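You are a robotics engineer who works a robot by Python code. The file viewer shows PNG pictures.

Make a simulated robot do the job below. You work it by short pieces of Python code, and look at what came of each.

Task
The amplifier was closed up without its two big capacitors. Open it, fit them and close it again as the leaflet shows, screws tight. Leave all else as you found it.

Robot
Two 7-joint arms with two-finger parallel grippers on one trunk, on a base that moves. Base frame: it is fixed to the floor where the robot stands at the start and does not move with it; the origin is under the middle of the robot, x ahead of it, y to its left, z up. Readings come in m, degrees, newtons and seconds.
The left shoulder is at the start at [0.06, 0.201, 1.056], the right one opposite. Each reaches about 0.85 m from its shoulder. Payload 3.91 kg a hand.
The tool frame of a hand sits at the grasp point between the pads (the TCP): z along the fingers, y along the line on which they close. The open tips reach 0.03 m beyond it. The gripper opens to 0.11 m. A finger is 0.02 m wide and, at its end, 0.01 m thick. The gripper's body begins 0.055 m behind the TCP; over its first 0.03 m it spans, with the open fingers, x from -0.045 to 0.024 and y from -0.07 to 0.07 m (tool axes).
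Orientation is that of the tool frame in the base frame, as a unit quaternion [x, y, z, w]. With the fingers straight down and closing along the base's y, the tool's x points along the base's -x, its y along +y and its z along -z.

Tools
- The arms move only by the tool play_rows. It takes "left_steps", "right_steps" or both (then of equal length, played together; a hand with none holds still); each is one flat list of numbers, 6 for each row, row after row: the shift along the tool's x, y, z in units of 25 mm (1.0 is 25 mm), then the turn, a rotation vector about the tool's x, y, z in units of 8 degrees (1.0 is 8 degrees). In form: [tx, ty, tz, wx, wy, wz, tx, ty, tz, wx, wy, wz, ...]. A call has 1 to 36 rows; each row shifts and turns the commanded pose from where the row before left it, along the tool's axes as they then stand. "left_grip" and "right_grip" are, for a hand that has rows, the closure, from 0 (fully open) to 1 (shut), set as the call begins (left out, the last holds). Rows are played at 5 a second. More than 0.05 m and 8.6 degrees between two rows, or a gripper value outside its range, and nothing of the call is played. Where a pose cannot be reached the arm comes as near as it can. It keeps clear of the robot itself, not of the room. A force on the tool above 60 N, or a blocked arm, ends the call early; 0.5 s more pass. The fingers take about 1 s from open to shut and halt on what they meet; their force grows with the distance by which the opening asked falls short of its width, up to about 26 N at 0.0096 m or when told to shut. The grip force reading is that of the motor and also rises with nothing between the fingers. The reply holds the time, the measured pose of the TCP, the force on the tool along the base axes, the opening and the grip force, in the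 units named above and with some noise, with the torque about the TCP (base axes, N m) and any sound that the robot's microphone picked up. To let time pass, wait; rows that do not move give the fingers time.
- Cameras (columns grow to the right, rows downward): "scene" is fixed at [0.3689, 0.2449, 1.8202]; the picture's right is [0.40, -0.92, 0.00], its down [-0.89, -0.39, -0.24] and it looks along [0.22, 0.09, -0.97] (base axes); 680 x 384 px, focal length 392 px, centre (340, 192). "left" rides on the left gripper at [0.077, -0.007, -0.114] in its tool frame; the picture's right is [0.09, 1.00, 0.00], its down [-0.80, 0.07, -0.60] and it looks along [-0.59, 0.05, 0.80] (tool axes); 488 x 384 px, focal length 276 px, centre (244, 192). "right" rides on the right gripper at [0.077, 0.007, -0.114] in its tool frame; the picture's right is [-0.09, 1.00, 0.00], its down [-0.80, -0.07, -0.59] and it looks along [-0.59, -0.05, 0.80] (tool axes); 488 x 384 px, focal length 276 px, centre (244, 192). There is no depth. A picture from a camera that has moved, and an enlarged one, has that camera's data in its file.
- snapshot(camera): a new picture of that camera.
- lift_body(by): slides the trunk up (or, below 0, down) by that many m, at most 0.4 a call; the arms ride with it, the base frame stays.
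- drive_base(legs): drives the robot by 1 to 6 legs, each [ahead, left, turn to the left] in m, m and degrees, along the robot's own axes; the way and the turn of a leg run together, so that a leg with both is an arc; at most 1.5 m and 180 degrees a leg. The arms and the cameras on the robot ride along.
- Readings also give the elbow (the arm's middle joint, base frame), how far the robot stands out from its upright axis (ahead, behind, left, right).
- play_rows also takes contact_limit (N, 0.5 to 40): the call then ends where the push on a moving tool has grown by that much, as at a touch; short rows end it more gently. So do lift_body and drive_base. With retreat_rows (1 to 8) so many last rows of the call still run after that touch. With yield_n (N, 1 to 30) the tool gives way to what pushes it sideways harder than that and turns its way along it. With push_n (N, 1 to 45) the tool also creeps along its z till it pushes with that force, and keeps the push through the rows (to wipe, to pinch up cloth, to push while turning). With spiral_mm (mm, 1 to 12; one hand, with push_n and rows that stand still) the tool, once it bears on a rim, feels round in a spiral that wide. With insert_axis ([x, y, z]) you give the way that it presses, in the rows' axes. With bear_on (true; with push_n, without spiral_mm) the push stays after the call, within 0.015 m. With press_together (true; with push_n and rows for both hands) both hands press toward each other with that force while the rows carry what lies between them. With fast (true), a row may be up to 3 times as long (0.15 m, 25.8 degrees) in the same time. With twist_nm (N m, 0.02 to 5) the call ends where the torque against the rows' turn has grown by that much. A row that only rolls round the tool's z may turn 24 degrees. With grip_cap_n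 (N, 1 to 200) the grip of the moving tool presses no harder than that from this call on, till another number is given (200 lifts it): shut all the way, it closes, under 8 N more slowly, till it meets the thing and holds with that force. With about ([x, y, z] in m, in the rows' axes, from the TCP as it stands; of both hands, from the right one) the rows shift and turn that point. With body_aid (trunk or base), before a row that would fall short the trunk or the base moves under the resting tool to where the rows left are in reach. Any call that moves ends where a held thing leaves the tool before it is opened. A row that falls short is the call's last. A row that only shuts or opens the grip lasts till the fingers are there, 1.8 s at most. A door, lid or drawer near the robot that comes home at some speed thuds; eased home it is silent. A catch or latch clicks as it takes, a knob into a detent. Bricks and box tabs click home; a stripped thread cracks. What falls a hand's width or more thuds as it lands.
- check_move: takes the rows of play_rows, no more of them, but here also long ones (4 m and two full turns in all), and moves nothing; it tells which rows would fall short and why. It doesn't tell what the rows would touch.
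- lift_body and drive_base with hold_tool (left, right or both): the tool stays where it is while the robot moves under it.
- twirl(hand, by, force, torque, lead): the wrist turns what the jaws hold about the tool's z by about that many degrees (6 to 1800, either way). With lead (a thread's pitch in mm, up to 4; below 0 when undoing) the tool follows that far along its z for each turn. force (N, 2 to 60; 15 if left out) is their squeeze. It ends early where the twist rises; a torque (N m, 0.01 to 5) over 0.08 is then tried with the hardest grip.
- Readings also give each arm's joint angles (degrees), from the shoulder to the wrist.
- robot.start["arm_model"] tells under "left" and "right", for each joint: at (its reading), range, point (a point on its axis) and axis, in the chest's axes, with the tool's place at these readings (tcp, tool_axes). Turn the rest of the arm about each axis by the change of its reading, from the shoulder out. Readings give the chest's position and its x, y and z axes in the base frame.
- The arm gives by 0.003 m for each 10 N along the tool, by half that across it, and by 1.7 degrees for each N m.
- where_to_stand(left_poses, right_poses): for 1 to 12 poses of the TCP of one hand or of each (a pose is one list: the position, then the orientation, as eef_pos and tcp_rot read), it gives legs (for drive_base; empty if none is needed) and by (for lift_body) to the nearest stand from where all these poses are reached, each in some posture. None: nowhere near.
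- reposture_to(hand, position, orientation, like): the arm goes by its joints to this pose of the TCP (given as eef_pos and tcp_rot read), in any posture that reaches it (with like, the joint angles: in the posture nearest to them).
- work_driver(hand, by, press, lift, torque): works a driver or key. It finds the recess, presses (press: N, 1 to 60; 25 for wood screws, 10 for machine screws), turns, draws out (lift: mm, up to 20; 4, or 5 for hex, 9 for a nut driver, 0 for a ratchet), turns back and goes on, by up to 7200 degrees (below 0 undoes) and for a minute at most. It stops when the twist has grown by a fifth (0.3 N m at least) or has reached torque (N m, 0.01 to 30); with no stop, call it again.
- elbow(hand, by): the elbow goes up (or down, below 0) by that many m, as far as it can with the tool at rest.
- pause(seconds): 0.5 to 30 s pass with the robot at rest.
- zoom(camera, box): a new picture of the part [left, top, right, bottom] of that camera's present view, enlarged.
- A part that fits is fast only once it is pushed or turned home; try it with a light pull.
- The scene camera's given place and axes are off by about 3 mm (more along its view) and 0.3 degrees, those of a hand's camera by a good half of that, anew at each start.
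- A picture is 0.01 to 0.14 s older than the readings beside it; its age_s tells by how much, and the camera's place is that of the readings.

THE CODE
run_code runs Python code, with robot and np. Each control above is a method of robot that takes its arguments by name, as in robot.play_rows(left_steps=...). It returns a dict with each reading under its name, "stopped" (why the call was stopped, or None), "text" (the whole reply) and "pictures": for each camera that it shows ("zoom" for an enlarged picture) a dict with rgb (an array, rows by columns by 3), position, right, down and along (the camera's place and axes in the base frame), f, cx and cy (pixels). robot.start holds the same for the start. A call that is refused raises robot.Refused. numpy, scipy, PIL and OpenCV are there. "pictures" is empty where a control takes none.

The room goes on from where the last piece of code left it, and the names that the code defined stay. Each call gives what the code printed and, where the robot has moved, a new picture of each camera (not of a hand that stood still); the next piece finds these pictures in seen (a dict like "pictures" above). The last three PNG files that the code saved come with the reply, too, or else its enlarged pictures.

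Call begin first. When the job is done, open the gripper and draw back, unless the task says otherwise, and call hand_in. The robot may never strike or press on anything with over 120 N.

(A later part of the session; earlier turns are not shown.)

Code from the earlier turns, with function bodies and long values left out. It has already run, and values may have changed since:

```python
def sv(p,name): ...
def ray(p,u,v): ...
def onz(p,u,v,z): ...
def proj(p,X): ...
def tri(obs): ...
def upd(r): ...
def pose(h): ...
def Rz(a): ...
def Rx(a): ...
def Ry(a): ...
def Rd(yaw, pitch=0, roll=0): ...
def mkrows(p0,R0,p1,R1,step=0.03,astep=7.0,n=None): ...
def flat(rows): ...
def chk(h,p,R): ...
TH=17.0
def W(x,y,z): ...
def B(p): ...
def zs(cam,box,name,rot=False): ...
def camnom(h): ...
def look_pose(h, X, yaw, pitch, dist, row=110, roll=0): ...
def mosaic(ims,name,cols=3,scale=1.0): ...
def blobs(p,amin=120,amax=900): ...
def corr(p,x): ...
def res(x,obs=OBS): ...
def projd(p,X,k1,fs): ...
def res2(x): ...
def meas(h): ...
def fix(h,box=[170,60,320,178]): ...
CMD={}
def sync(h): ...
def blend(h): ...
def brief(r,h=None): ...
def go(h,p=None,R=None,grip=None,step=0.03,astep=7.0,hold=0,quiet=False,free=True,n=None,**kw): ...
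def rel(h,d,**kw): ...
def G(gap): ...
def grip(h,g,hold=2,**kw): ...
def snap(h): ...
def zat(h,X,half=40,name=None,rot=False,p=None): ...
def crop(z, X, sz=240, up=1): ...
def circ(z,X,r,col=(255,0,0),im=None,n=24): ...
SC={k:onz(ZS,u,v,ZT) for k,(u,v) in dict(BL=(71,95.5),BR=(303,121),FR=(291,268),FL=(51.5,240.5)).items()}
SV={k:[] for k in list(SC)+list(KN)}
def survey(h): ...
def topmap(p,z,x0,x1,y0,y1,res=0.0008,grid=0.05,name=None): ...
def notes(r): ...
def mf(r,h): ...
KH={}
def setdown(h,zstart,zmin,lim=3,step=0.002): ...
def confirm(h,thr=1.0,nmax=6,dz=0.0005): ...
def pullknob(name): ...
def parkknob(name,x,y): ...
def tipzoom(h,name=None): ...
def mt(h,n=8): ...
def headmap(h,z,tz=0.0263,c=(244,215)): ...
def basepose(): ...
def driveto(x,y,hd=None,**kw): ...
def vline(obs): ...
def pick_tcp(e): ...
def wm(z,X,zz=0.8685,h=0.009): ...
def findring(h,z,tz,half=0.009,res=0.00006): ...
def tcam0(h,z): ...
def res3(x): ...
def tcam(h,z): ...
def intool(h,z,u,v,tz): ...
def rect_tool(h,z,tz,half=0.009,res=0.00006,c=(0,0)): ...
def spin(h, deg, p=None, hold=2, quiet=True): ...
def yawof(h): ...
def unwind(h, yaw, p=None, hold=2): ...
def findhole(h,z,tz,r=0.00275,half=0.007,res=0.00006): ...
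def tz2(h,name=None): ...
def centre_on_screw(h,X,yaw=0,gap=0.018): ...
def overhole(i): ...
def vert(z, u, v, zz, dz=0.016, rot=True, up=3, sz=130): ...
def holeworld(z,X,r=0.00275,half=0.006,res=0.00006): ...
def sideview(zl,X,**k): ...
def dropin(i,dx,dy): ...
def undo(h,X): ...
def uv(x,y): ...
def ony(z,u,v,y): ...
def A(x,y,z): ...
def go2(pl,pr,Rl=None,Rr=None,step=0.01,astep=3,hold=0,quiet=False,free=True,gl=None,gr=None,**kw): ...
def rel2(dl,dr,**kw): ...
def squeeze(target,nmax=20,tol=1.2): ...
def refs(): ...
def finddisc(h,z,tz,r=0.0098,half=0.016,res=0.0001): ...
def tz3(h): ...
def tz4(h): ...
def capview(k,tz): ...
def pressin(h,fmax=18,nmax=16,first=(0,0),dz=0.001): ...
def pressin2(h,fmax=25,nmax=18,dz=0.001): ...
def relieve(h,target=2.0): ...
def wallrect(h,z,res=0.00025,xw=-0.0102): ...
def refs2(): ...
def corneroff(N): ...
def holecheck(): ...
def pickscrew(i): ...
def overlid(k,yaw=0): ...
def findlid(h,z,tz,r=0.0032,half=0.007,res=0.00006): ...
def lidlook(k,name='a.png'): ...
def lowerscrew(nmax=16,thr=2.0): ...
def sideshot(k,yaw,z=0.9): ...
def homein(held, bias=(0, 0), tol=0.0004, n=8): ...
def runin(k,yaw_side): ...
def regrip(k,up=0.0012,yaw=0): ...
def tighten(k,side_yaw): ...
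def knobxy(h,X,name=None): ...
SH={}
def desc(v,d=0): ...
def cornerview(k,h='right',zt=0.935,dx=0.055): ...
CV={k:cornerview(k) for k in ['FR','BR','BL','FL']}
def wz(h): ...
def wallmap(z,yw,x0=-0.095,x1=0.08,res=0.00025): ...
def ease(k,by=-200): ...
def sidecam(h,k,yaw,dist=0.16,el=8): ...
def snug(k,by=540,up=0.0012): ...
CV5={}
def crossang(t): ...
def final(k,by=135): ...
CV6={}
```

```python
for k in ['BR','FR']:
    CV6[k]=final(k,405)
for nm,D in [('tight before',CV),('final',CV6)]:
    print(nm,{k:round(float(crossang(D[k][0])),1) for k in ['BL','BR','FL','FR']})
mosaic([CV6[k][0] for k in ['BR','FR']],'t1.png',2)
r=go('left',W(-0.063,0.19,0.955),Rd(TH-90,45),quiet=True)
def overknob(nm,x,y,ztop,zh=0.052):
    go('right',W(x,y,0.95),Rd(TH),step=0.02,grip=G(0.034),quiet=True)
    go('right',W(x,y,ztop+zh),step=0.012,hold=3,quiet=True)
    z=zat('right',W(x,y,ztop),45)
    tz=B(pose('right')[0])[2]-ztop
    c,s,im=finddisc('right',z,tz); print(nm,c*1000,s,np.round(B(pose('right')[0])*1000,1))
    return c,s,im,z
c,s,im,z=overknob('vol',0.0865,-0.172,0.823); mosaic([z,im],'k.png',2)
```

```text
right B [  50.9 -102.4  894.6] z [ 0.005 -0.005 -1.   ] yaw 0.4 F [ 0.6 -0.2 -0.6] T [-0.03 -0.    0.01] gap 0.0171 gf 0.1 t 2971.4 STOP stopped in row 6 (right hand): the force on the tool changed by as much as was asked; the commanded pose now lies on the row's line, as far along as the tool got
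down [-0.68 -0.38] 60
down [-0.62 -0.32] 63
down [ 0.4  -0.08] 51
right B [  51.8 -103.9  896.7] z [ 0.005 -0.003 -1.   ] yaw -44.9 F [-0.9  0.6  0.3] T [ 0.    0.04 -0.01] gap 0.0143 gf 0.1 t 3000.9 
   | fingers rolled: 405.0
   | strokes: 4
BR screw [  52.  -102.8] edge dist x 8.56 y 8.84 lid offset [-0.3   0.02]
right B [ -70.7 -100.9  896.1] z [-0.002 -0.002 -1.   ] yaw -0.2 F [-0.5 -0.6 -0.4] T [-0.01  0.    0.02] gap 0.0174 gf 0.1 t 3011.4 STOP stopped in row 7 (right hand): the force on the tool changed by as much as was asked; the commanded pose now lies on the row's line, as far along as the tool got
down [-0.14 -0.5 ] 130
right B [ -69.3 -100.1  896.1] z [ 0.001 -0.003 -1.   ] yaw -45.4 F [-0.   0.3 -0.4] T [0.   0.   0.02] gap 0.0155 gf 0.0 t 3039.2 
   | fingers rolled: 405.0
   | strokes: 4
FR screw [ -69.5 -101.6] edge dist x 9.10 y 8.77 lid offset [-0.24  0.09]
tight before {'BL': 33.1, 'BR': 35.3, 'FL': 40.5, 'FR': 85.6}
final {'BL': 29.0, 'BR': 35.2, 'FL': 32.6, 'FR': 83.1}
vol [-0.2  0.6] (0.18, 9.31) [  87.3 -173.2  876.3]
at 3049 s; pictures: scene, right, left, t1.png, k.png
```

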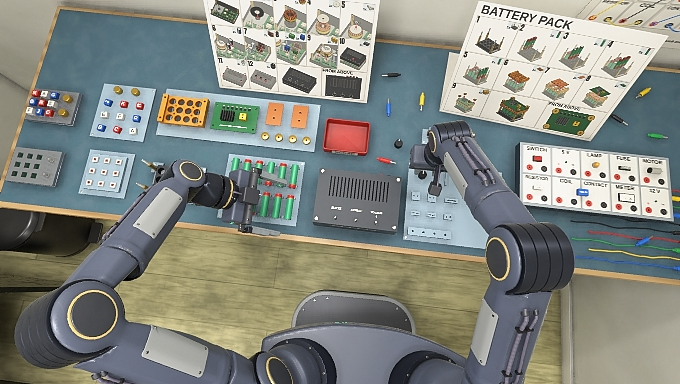

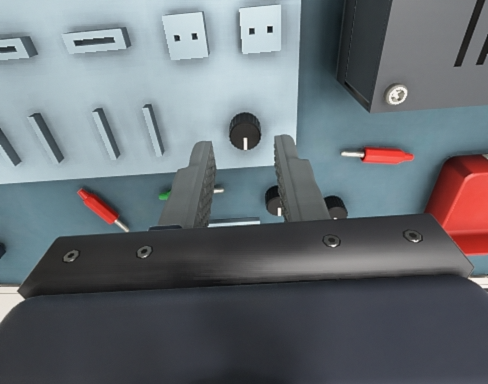

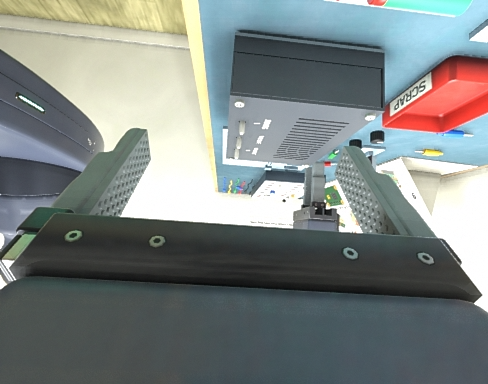

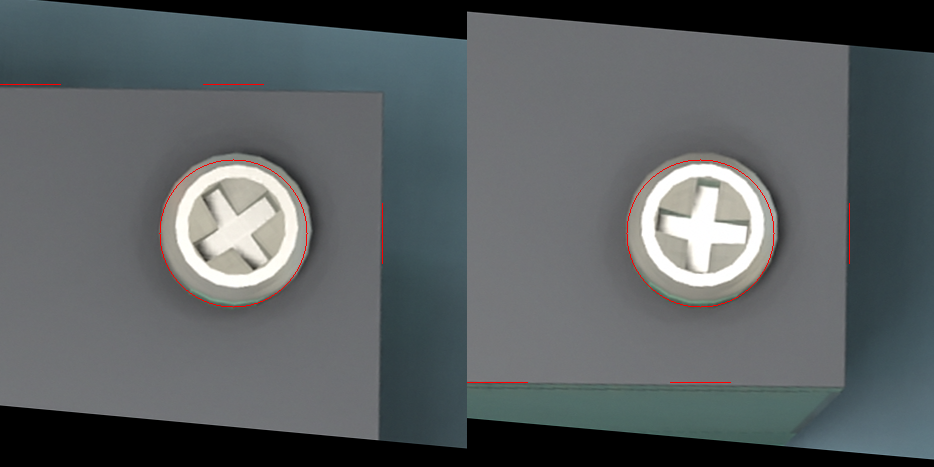

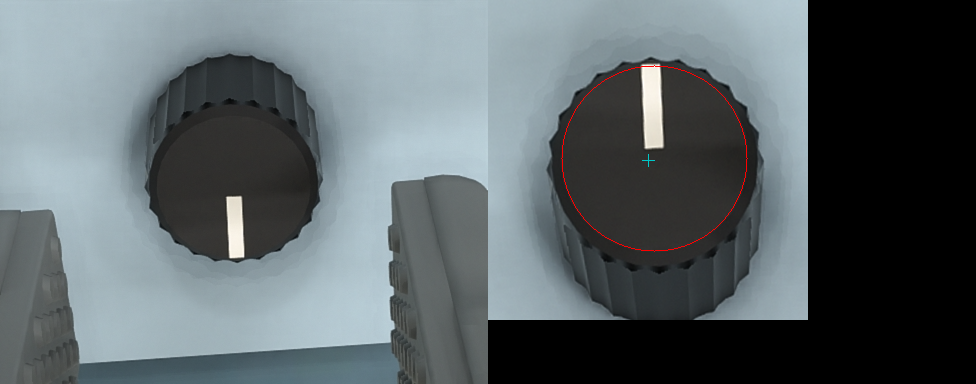

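```python
def takeknob(c,zg):
    P,R=pose('right'); t=B(0.5*(P+CMD['right'][0])+R@np.array([c[0],c[1],0]))
    go('right',W(t[0],t[1],zg+0.014),step=0.006,hold=1,contact_limit=4,quiet=True)
    r=go('right',W(t[0],t[1],zg),step=0.004,hold=2,contact_limit=4)
    za=tipzoom('right')
    r=grip('right',1.0,hold=7)
    rel('right',(0,0,0.012),step=0.004,quiet=True)
    zb=tipzoom('right')
    go('right',W(t[0],t[1],0.95),step=0.015,quiet=True)
    return za,zb
za,zb=takeknob(c,0.8412)
def overshaft(nm,dx=0.0005):
    x,y=SH[nm][:2]
    go('right',W(x+dx,y,0.95),Rd(TH),step=0.015,quiet=True)
    go('right',W(x+dx,y,0.942),step=0.006,hold=3,quiet=True)
    zc=tipzoom('right')
    r=go('right',W(x+dx,y,0.916),step=0.006,hold=3,contact_limit=3)
    zd=tipzoom('right')
    zl=np.rot90(np.asarray(zat('left',W(x,y,0.880),24)['rgb']),2)
    return zc,zd,zl
zc,zd,zl=overshaft('vol')
mosaic([za,zb,zc,zd,zl,KH['vol']],'t0.png',3)
```

```text
right B [  87.2 -173.7  842.4] z [ 0.002  0.002 -1.   ] yaw -0.1 F [ 0.3  0.5 -0.5] T [-0.02 -0.02  0.01] gap 0.0346 gf 0.2 t 3051.2 
right B [  86.6 -172.1  842.8] z [ 0.002 -0.    -1.   ] yaw -0.1 F [1.2 0.5 0.5] T [ 0.01 -0.01  0.  ] gap 0.0209 gf 26.0 t 3053.4 
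right B [-61.7 -55.2 916.5] z [-0.002  0.    -1.   ] yaw 0.0 F [-0.5 -0.9 -1.8] T [ 0.   -0.02  0.02] gap 0.0209 gf 26.1 t 3062.1
at 3062 s; pictures: scene, right, t0.png
```

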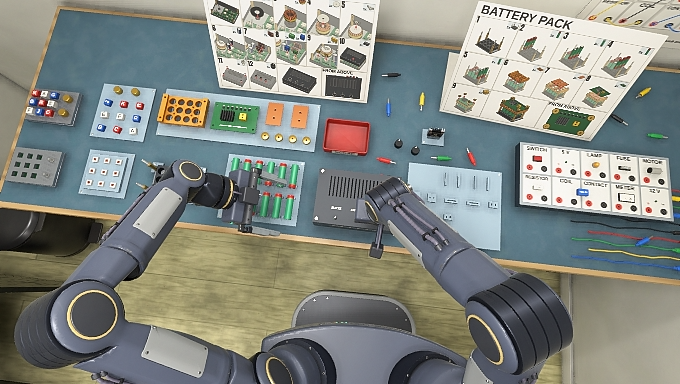

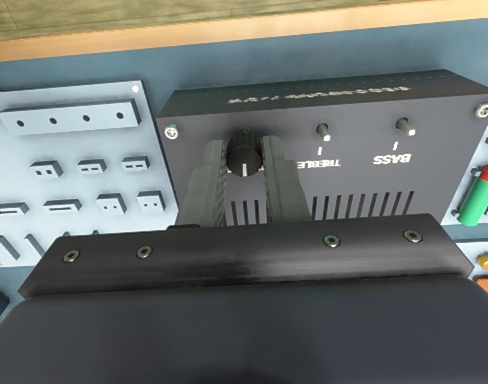

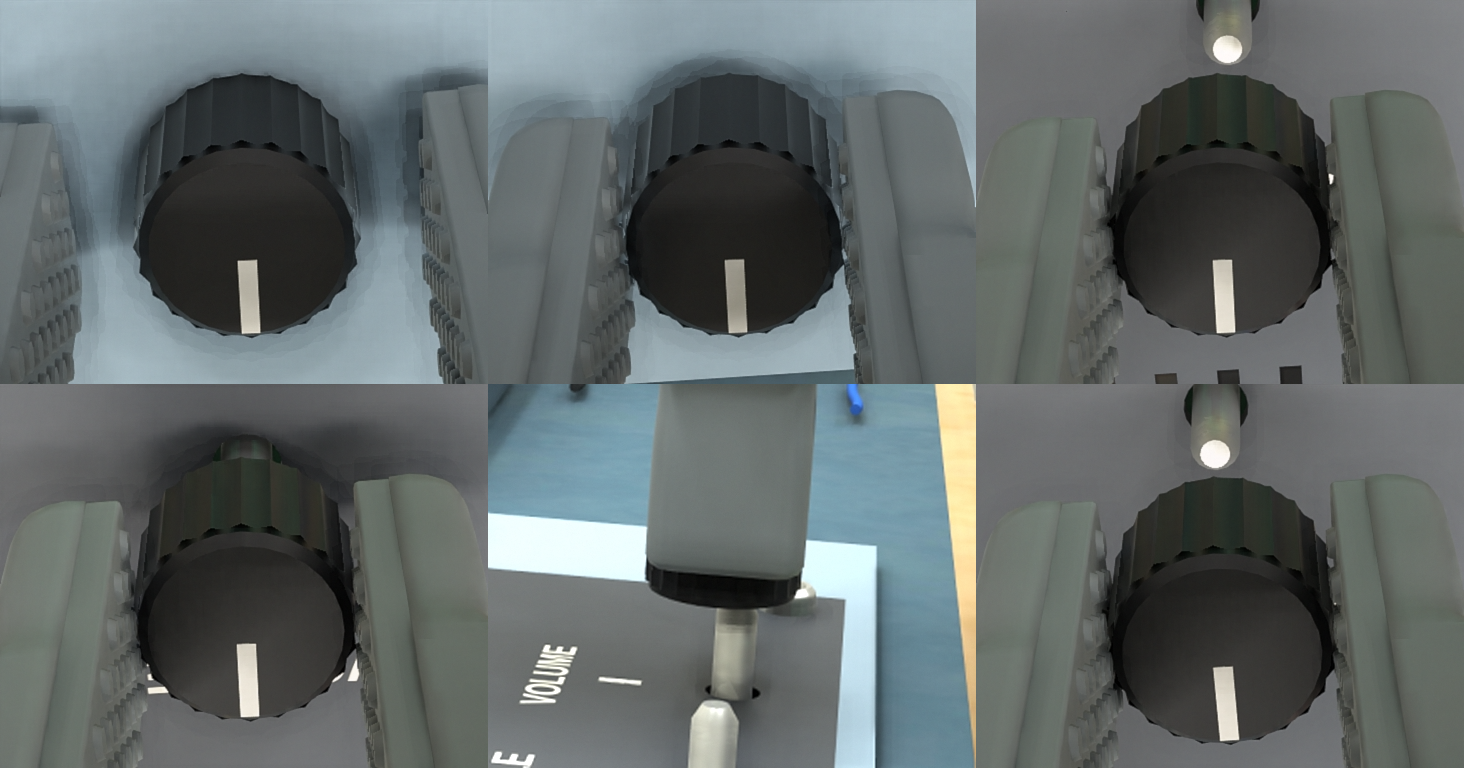

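```python
print('hole',intool('right',zd,246.5,75,B(pose('right')[0])[2]-0.865)*1000,'knob',intool('right',zd,245,245,0.020)*1000)
r=rel('right',(-0.0018,0.0004,0),hold=3,free=False)
def twoviews(nm):
    x,y=SH[nm][:2]
    return [tipzoom('right'),np.rot90(np.asarray(zat('left',W(x,y,0.880),24)['rgb']),2)]
V1=twoviews('vol'); mosaic(V1,'t0.png',2)
```

```text
hole [ 3.6254  0.5004 51.5   ] knob [ 0.6159 -0.0329 20.    ]
right B [-64.1 -54.7 917. ] z [-0.002  0.    -1.   ] yaw 0.0 F [ 0.9 -1.3  0. ] T [ 0.01 -0.01  0.  ] gap 0.0209 gf 25.8 t 3063.0
at 3063 s; pictures: scene, t0.png
```

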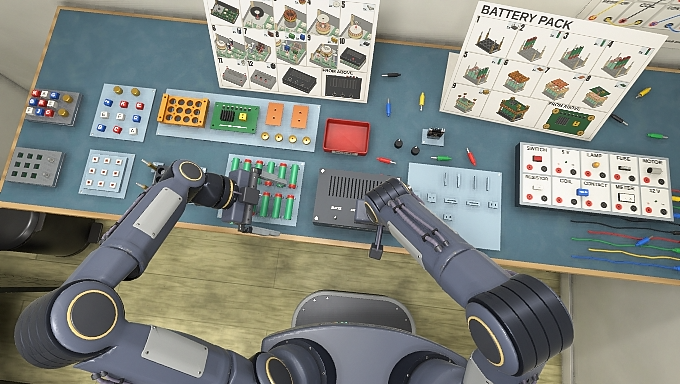

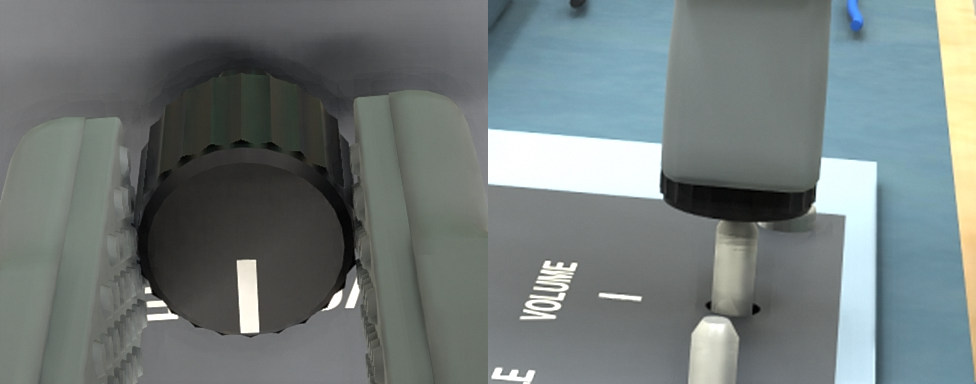

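```python
r=pressin2('right',fmax=12,nmax=24)
V1=twoviews('vol'); mosaic(V1,'t0.png',2)
```

```text
[-63.5 -54.9 916.1] [ 0.3  0.1 -0.3] [-0.002  0.    -1.   ]
[-63.7 -54.5 914.3] [-0.1 -0.2 -0.5] [-0.002  0.    -1.   ]
[-62.7 -54.6 913. ] [-0.   0.1  0. ] [-0.002  0.    -1.   ]
[-63.5 -53.5 912.7] [ 0.3 -0.2 -0.2] [-0.002  0.    -1.   ]
[-63.4 -56.2 911.4] [-0.4  0.2  0.2] [-0.002  0.    -1.   ]
[-64.5 -55.  909.4] [-0.5  0.7  0. ] [-0.002  0.    -1.   ]
[-64.3 -54.8 909.1] [ 0.  -0.7  0. ] [-0.002  0.    -1.   ]
[-63.1 -54.8 908.1] [-0.1 -0.1  0.2] [-0.002  0.    -1.   ]
[-63.7 -55.5 907.9] [0.2 0.2 0. ] [-0.002  0.    -1.   ]
[-63.8 -54.2 906.9] [-0.2 -0.6 -0.3] [-0.002  0.    -1.   ]
[-63.5 -54.7 906.1] [-0.1  0.   0.1] [-0.002  0.    -1.   ]
[-64.7 -54.5 904. ] [ 0.1  0.  -0.3] [-0.002  0.    -1.   ]
[-65.9 -54.4 904. ] [-0.2 -1.  -0. ] [-0.002 -0.002 -1.   ]
   | heard: snap
[-65.8 -54.9 903.7] [-0.5 -1.3  3.5] [-0.002 -0.002 -1.   ]
[-65.8 -54.9 903.7] [-0.8 -0.7  4.4] [-0.002  0.    -1.   ]
[-65.9 -54.9 903.7] [ 1.4 -0.3  6.7] [ 0.002  0.002 -1.   ]
[-65.8 -54.9 903.7] [-1.1 -1.3  9.2] [ 0.  0. -1.]
[-65.8 -55.  903.7] [-1.9  0.4 11.7] [ 0.002  0.002 -1.   ]
[-65.8 -55.  903.7] [-2.1  0.5 14.3] [ 0.003  0.004 -1.   ]
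at 3085 s; pictures: scene, right, t0.png
```

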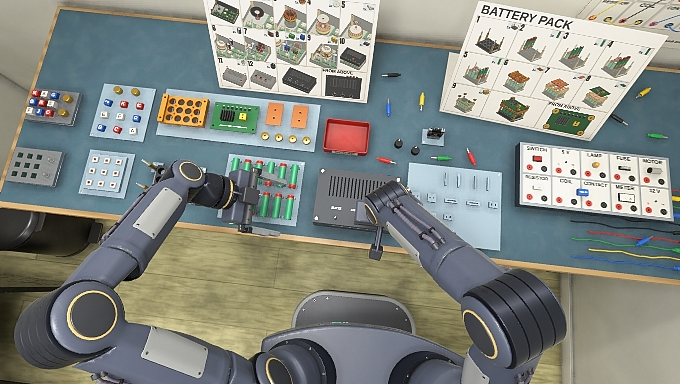

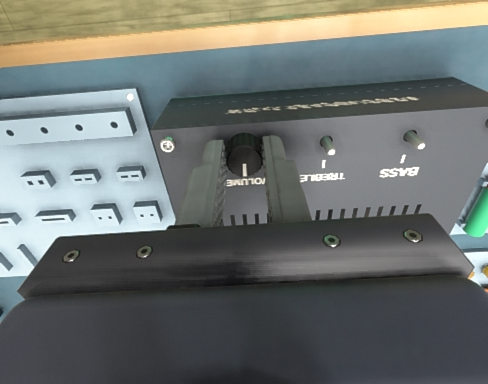

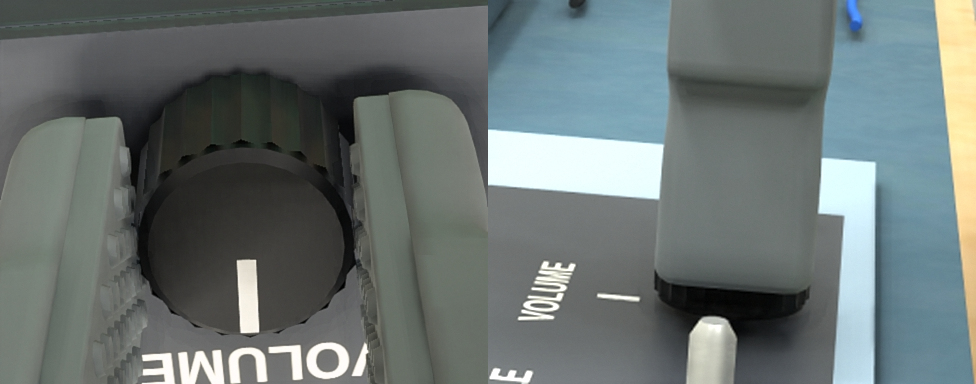

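```python
relieve('right',1.0)
r=grip('right',G(0.034),hold=4)
r=rel('right',(0,0,0.035),step=0.01,hold=2,quiet=True)
x,y=SH['vol'][:2]
za=zat('right',W(x,y,0.875),45)
zl=np.rot90(np.asarray(zat('left',W(x,y,0.875),24)['rgb']),2)
zl_=zat('left',W(x,y,0.875),24)
mosaic([za,zl],'t0.png',2)
mosaic(SV['vol'],'t1.png',3)
c,s,im,z=overknob('bass',0.1545,-0.150,0.8145); mosaic([z,im],'k.png',2)
```

```text
relieved [2.5 0.  1.3] [-65.9 -54.9 903.7] [-65.4 -55.9 902. ]
right B [-65.9 -55.  903.9] z [ 0.002 -0.    -1.   ] yaw 0.1 F [-0.4  0.1  0.1] T [ 0.01 -0.01  0.02] gap 0.034 gf 0.1 t 3089.9 
bass [-1.8  0.1] (0.15, 9.41) [ 153.5 -150.   866. ]
at 3096 s; pictures: scene, right, t0.png, t1.png, k.png
```

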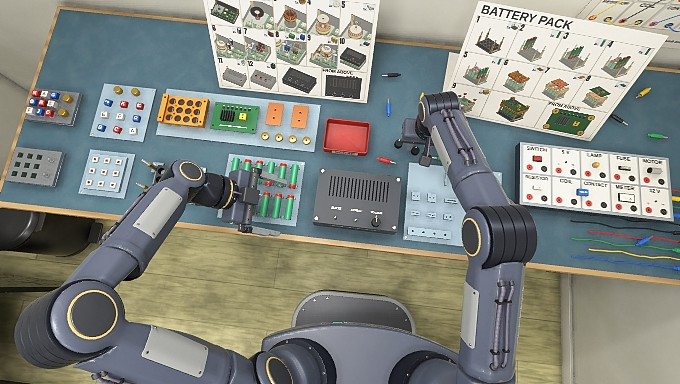

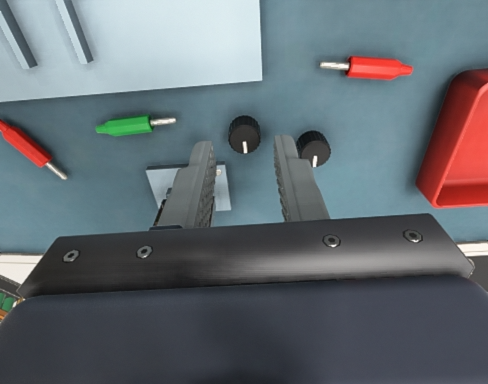

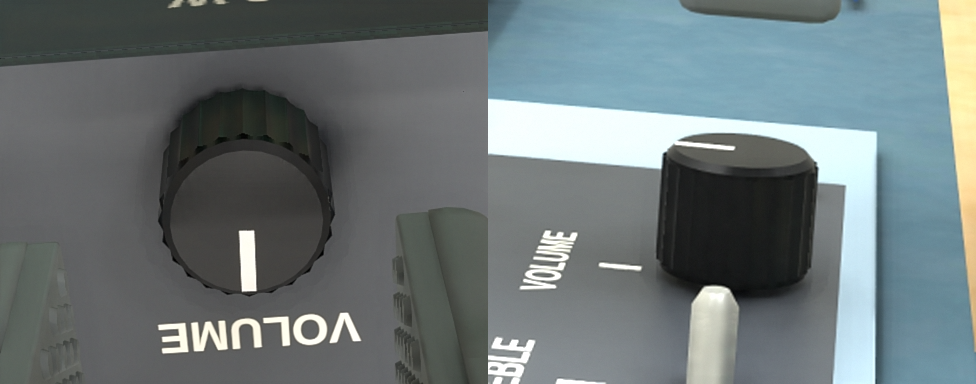

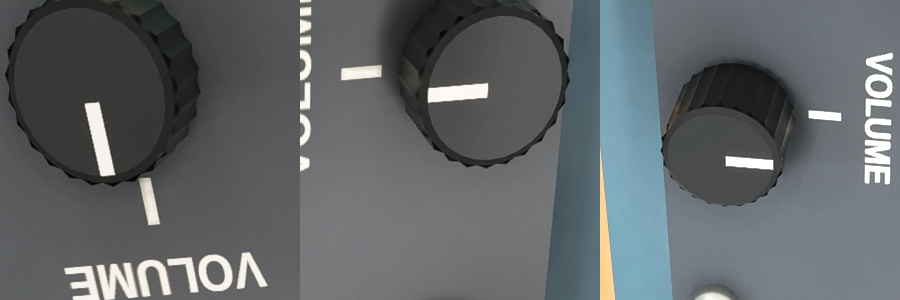

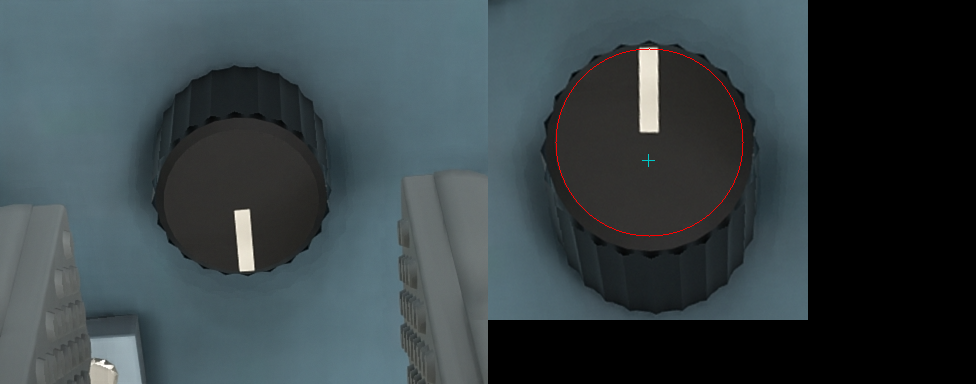

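```python
X1,e1=tri([(za,247,231),(zl_,242,236)]); print('now',np.round(B(X1)*1000,1),e1)
X0,e0=tri([(SV['vol'][0],93,103),(SV['vol'][1],187,91),(SV['vol'][2],126,162)]); print('start',np.round(B(X0)*1000,1),e0)
za,zb=takeknob(c,0.8325)
r=go('left',W(-0.063,0.25,0.95),Rd(TH-90,45),quiet=True)
zc,zd,zl=overshaft('bass',dx=-0.0003)
mosaic([za,zb,zc,zd,zl,KH['bass']],'t0.png',3)
```

```text
now [-62.2 -55.2 882.1] [array([ 0.1, -7. ]), array([5.2, 3.1])]
start [-62.8 -54.7 881.1] [array([ 4.2, -2.7]), array([-2.4, -1.1]), array([-0.7,  2.8])]
right B [ 156.  -149.5  832.5] z [ 0.004 -0.001 -1.   ] yaw 0.1 F [ 1.  -0.2  0.7] T [-0.01  0.02  0.03] gap 0.034 gf 0.0 t 3098.7 
right B [ 156.1 -149.9  832.7] z [ 0.002 -0.    -1.   ] yaw 0.1 F [-0.4 -0.3  0.3] T [-0.    0.02  0.02] gap 0.0212 gf 25.8 t 3100.9 
right B [-62.8  45.  915.8] z [ 0.002  0.002 -1.   ] yaw 0.1 F [-0.   0.5  0.5] T [ 0.02  0.02 -0.01] gap 0.0212 gf 26.1 t 3112.5
at 3113 s; pictures: scene, right, left, t0.png
```

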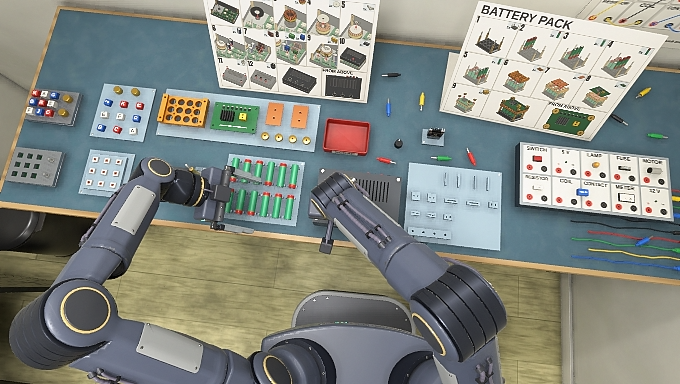

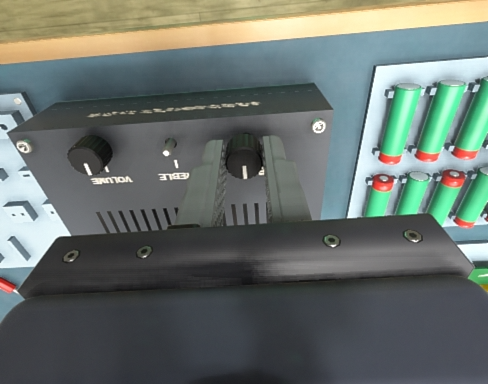

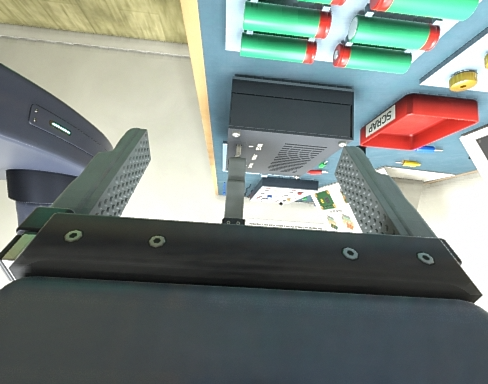

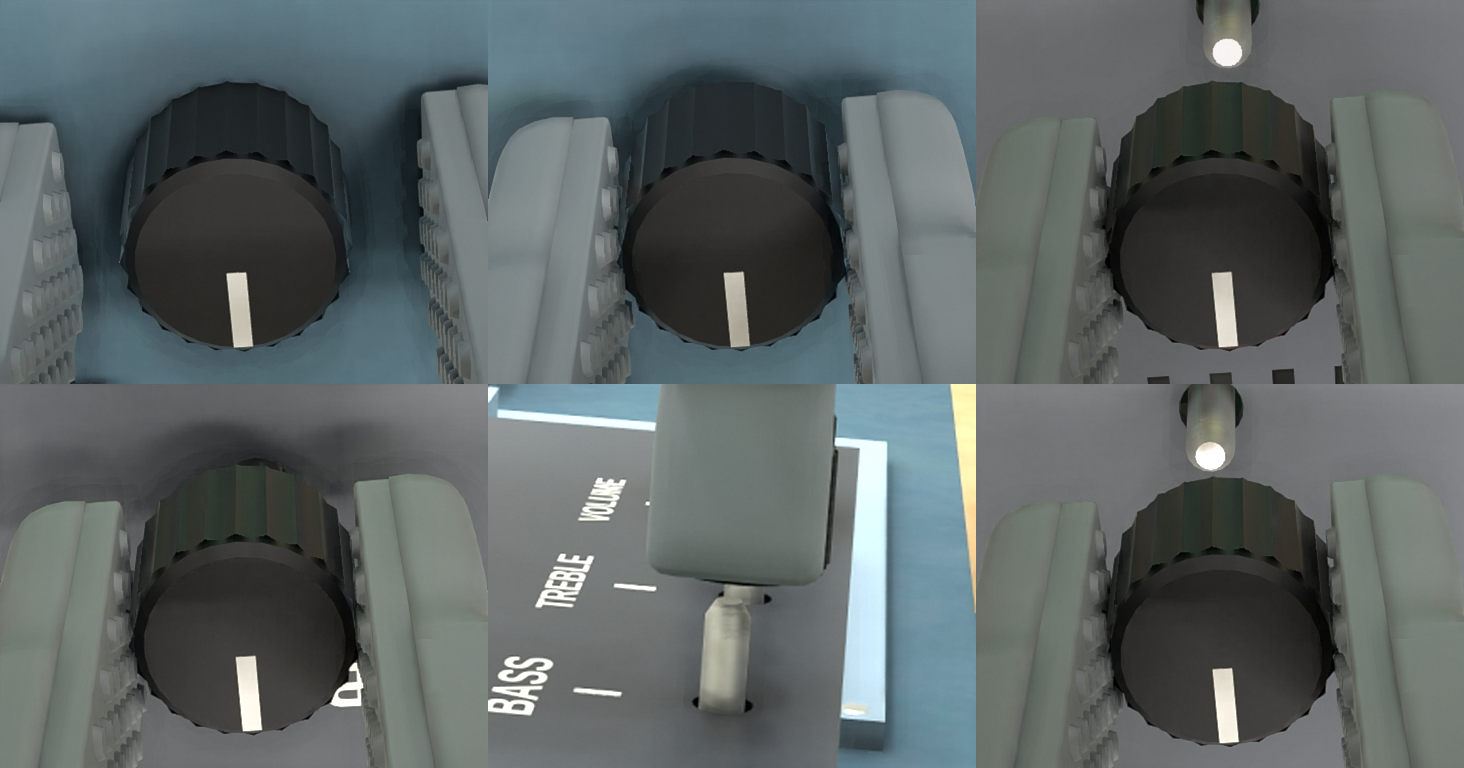

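```python
r=rel('right',(0.0019,0.0017,0),hold=3,free=False)
V1=twoviews('bass'); mosaic(V1,'t0.png',2)
```

```text
right B [-60.9  46.  915.6] z [ 0.002  0.002 -1.   ] yaw 0.1 F [-0.4  0.2 -0.8] T [-0.01  0.    0.02] gap 0.0212 gf 25.8 t 3113.4
at 3113 s; pictures: scene, right, t0.png
```

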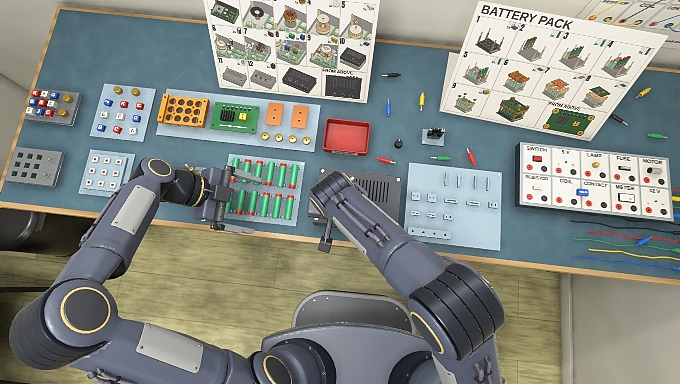

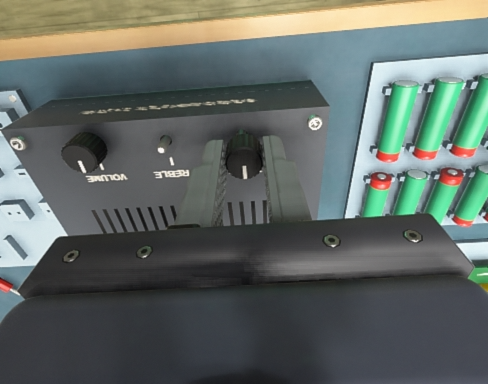

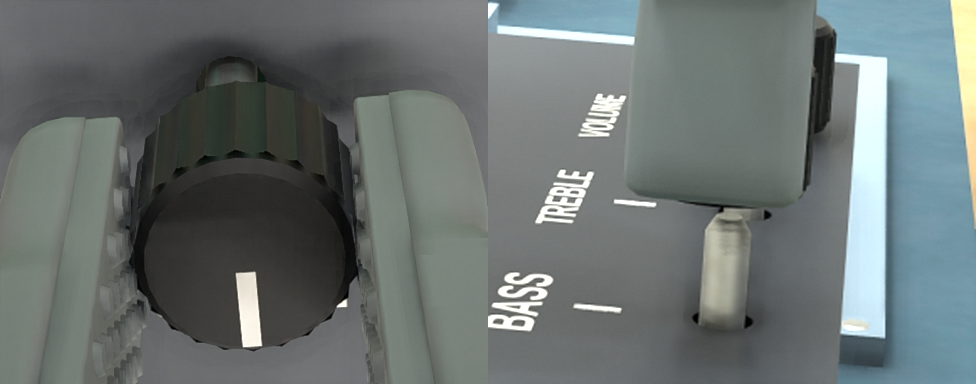

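```python
r=rel('right',(-0.0005,-0.0010,-0.001),hold=3,free=False)
V1=twoviews('bass'); mosaic(V1,'t0.png',2)
```

```text
right B [-61.6  43.6 915.2] z [ 0.002  0.002 -1.   ] yaw 0.1 F [ 0.3 -0.7 -1.2] T [-0.03 -0.   -0.01] gap 0.0212 gf 25.7 t 3114.3
at 3114 s; pictures: scene, t0.png
```

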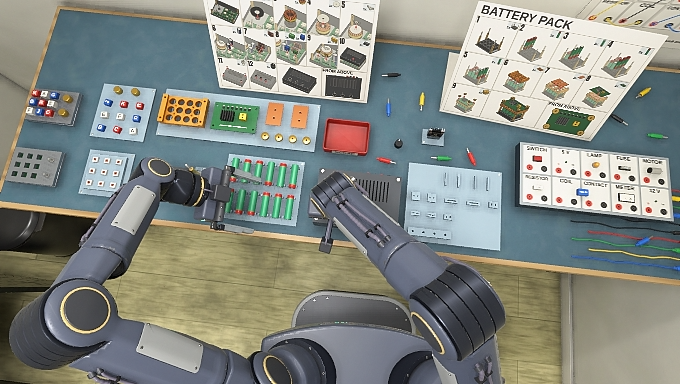

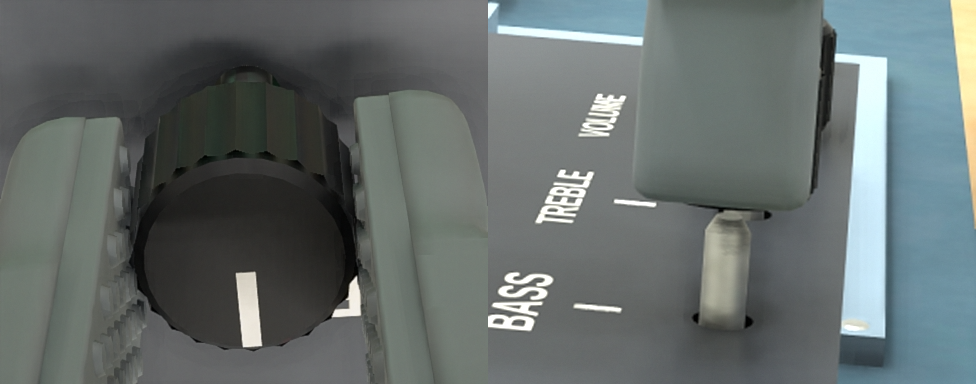

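```python
r=pressin2('right',fmax=11,nmax=24)
V1=twoviews('bass'); mosaic(V1,'t0.png',2)
```

```text
[-61.5  44.1 914. ] [-0.1  0.  -0.1] [ 0.002  0.002 -1.   ]
[-60.   44.7 914.6] [ 0.   0.2 -0.3] [ 0.002  0.002 -1.   ]
[-60.5  46.7 912.6] [ 0.1 -0.1  0. ] [ 0.002  0.002 -1.   ]
[-61.   44.5 912.2] [ 0.3 -0.4 -0.4] [ 0.002  0.002 -1.   ]
[-61.1  44.2 912.2] [ 0.  -0.1  0.1] [ 0.002  0.002 -1.   ]
[-63.1  45.3 909.5] [-0.3  0.  -0.2] [ 0.002  0.002 -1.   ]
[-63.1  45.8 909. ] [-0.  -0.2 -0.1] [ 0.002  0.002 -1.   ]
[-61.8  44.7 908.6] [-0.  -0.1  0.2] [ 0.002  0.002 -1.   ]
[-62.2  45.8 907.9] [-0.3  0.2 -0.2] [ 0.002  0.002 -1.   ]
[-61.7  44.6 905.8] [0.1 0.2 0.1] [ 0.002  0.002 -1.   ]
[-62.1  45.3 904.8] [-0.1 -0.2  0. ] [ 0.002  0.002 -1.   ]
[-61.4  45.2 904.1] [ 0.2  0.4 -0.2] [ 0.002  0.002 -1.   ]
[-61.9  43.6 904.2] [-0.3  0.5  0. ] [ 0.002  0.002 -1.   ]
[-61.5  44.7 903.2] [-0.1 -0.   0. ] [ 0.002  0.002 -1.   ]
[-62.4  45.4 900.7] [-0.1 -0.2 -0.2] [ 0.002  0.002 -1.   ]
[-63.8  44.3 899.5] [-0.3 -0.7  0.2] [ 0.002 -0.    -1.   ]
[-61.4  44.4 898.6] [-2.  -0.9  1.4] [ 0.  0. -1.]
   | heard: snap
[-61.9  44.2 898.8] [-2.5 -0.7  4.8] [ 0.     0.002 -1.   ]
[-61.9  44.2 898.7] [-1.9 -0.7  6.5] [ 0.002  0.002 -1.   ]
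[-61.4  44.8 899.8] [-0.6 -0.6  9. ] [ 0.004  0.001 -1.   ]
[-61.4  44.8 899.8] [ 0.  -1.1 11. ] [ 0.004  0.001 -1.   ]
[-61.4  44.8 899.8] [-0.7 -1.6 12.9] [ 0.004  0.001 -1.   ]
at 3140 s; pictures: scene, right, t0.png
```

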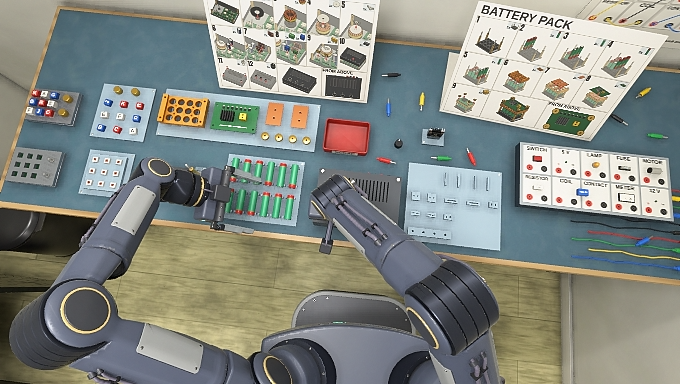

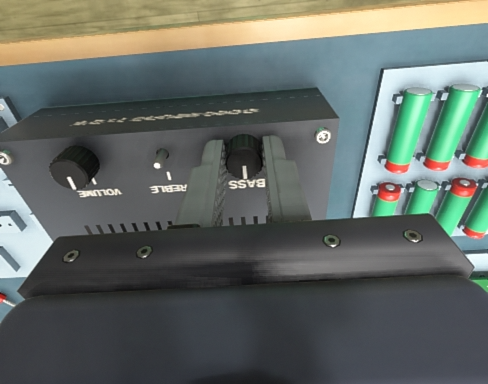

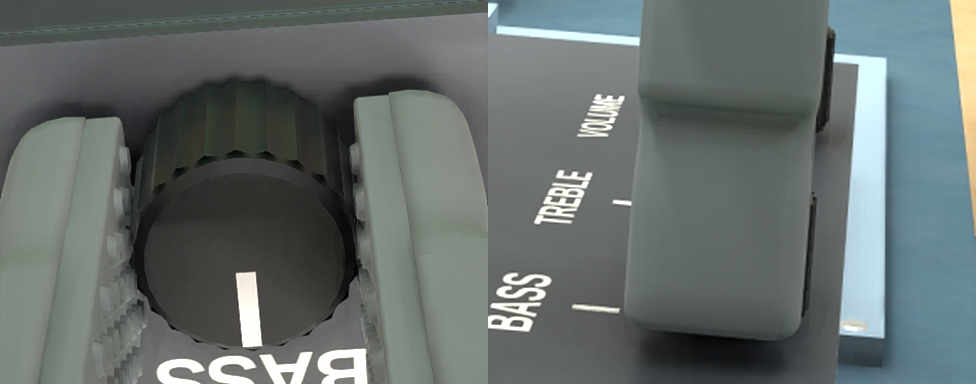

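```python
relieve('right',1.0)
r=grip('right',G(0.034),hold=4)
r=rel('right',(0,0,0.04),step=0.01,hold=2,quiet=True)
x,y=SH['bass'][:2]
za=zat('right',W(x,y,0.875),45)
zl=np.rot90(np.asarray(zat('left',W(x,y,0.88),30)['rgb']),2)
mosaic([za,zl],'t0.png',2)
c,s,im,z=overknob('treble',0.1692,-0.103,0.8145); mosaic([z,im],'k.png',2)
```

```text
relieved [-0.3  0.5  1.2] [-61.3  44.9 899.8] [-63.1  44.8 897.4]
right B [-61.1  44.6 899.6] z [ 0.002 -0.    -1.   ] yaw 0.1 F [-0.3 -0.   0.4] T [ 0.02 -0.02  0.  ] gap 0.0339 gf 0.0 t 3144.5 
treble [-1.4  0.6] (0.19, 9.51) [ 168.4 -104.1  867.5]
at 3151 s; pictures: scene, right, t0.png, k.png
```

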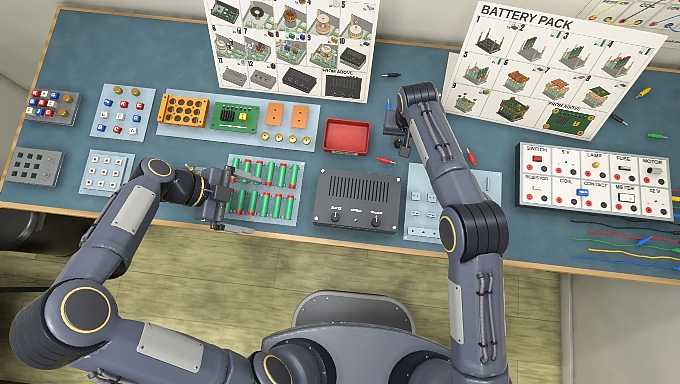

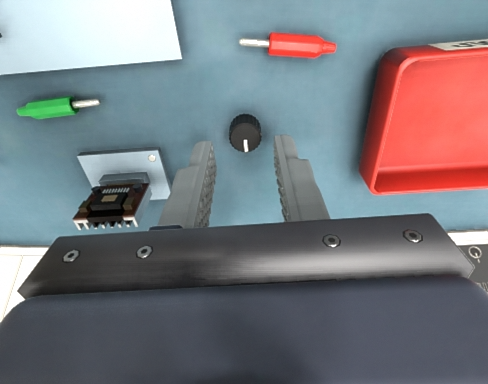

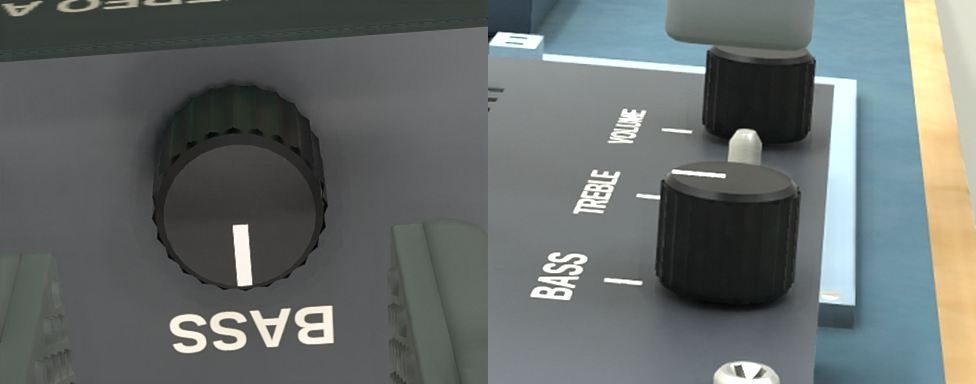

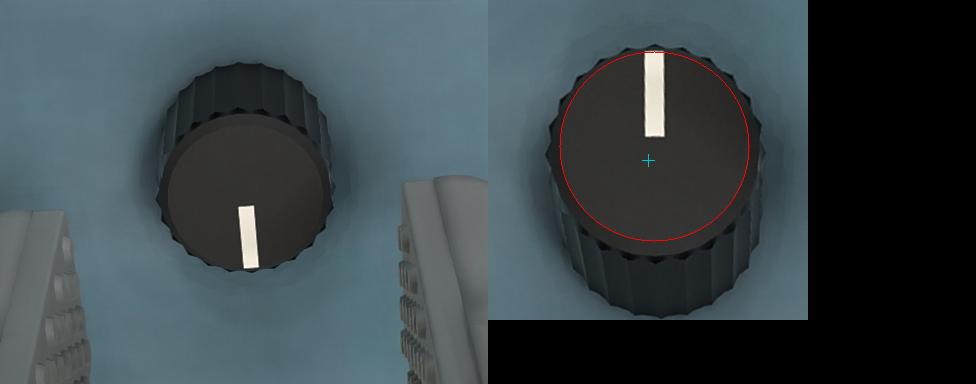

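```python
c=c+np.array([0.0008,0])
za,zb=takeknob(c,0.8340)
r=go('left',W(-0.063,0.21,0.955),Rd(TH-90,45),quiet=True)
zc,zd,zl=overshaft('treble',dx=0.0005)
mosaic([za,zb,zc,zd,zl,KH['treble']],'t0.png',3)
```

```text
right B [ 170.8 -101.8  834.5] z [ 0.002 -0.    -1.   ] yaw 0.0 F [-0.1  0.  -0.3] T [ 0.01 -0.02  0.  ] gap 0.0339 gf 0.1 t 3153.7 
right B [ 171.  -102.1  834.6] z [ 0.002 -0.002 -1.   ] yaw 0.0 F [ 0.2  0.4 -0.7] T [0.02 0.01 0.  ] gap 0.021 gf 25.9 t 3156.1 
right B [-63.   -4.  915.4] z [ 0.002 -0.002 -1.   ] yaw 0.0 F [ 0.4  0.3 -0.4] T [-0.03  0.01 -0.01] gap 0.021 gf 26.2 t 3166.3
at 3166 s; pictures: scene, right, left, t0.png
```

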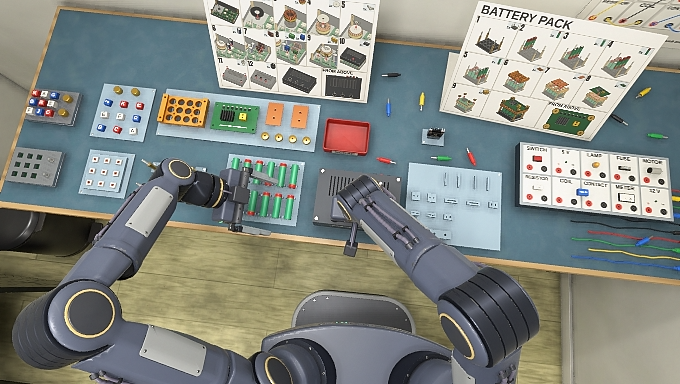

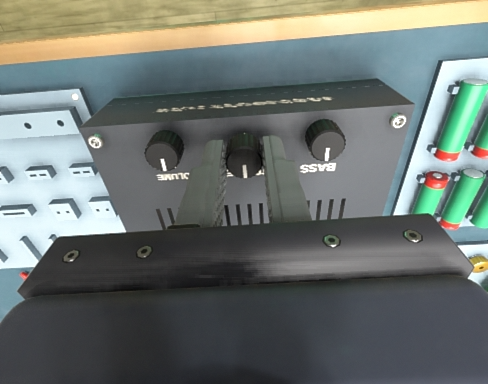

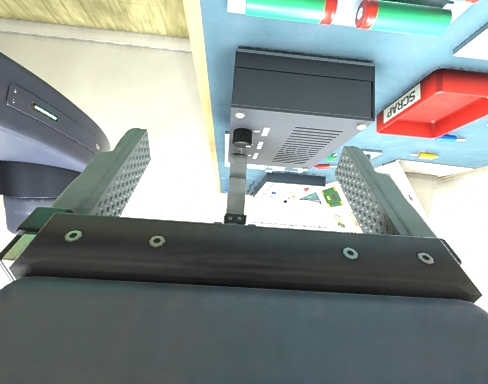

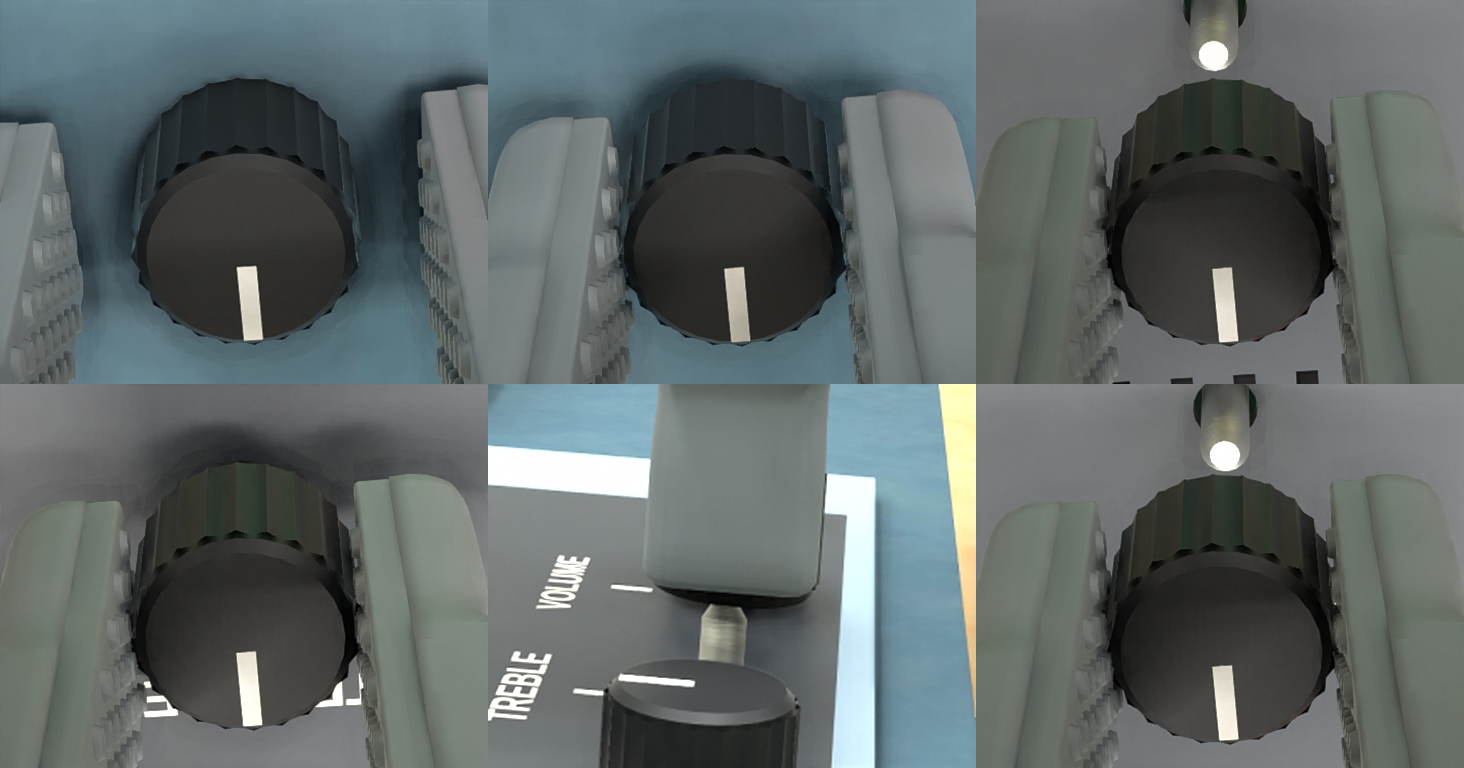

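```python
r=rel('right',(0.0012,-0.0002,0),hold=3,free=False)
V1=twoviews('treble'); mosaic(V1,'t0.png',2)
```

```text
right B [-61.7  -5.6 915.5] z [ 0.002 -0.002 -1.   ] yaw 0.0 F [-0.5 -0.   0.9] T [-0.02  0.02  0.01] gap 0.021 gf 25.8 t 3167.2
at 3167 s; pictures: scene, t0.png
```

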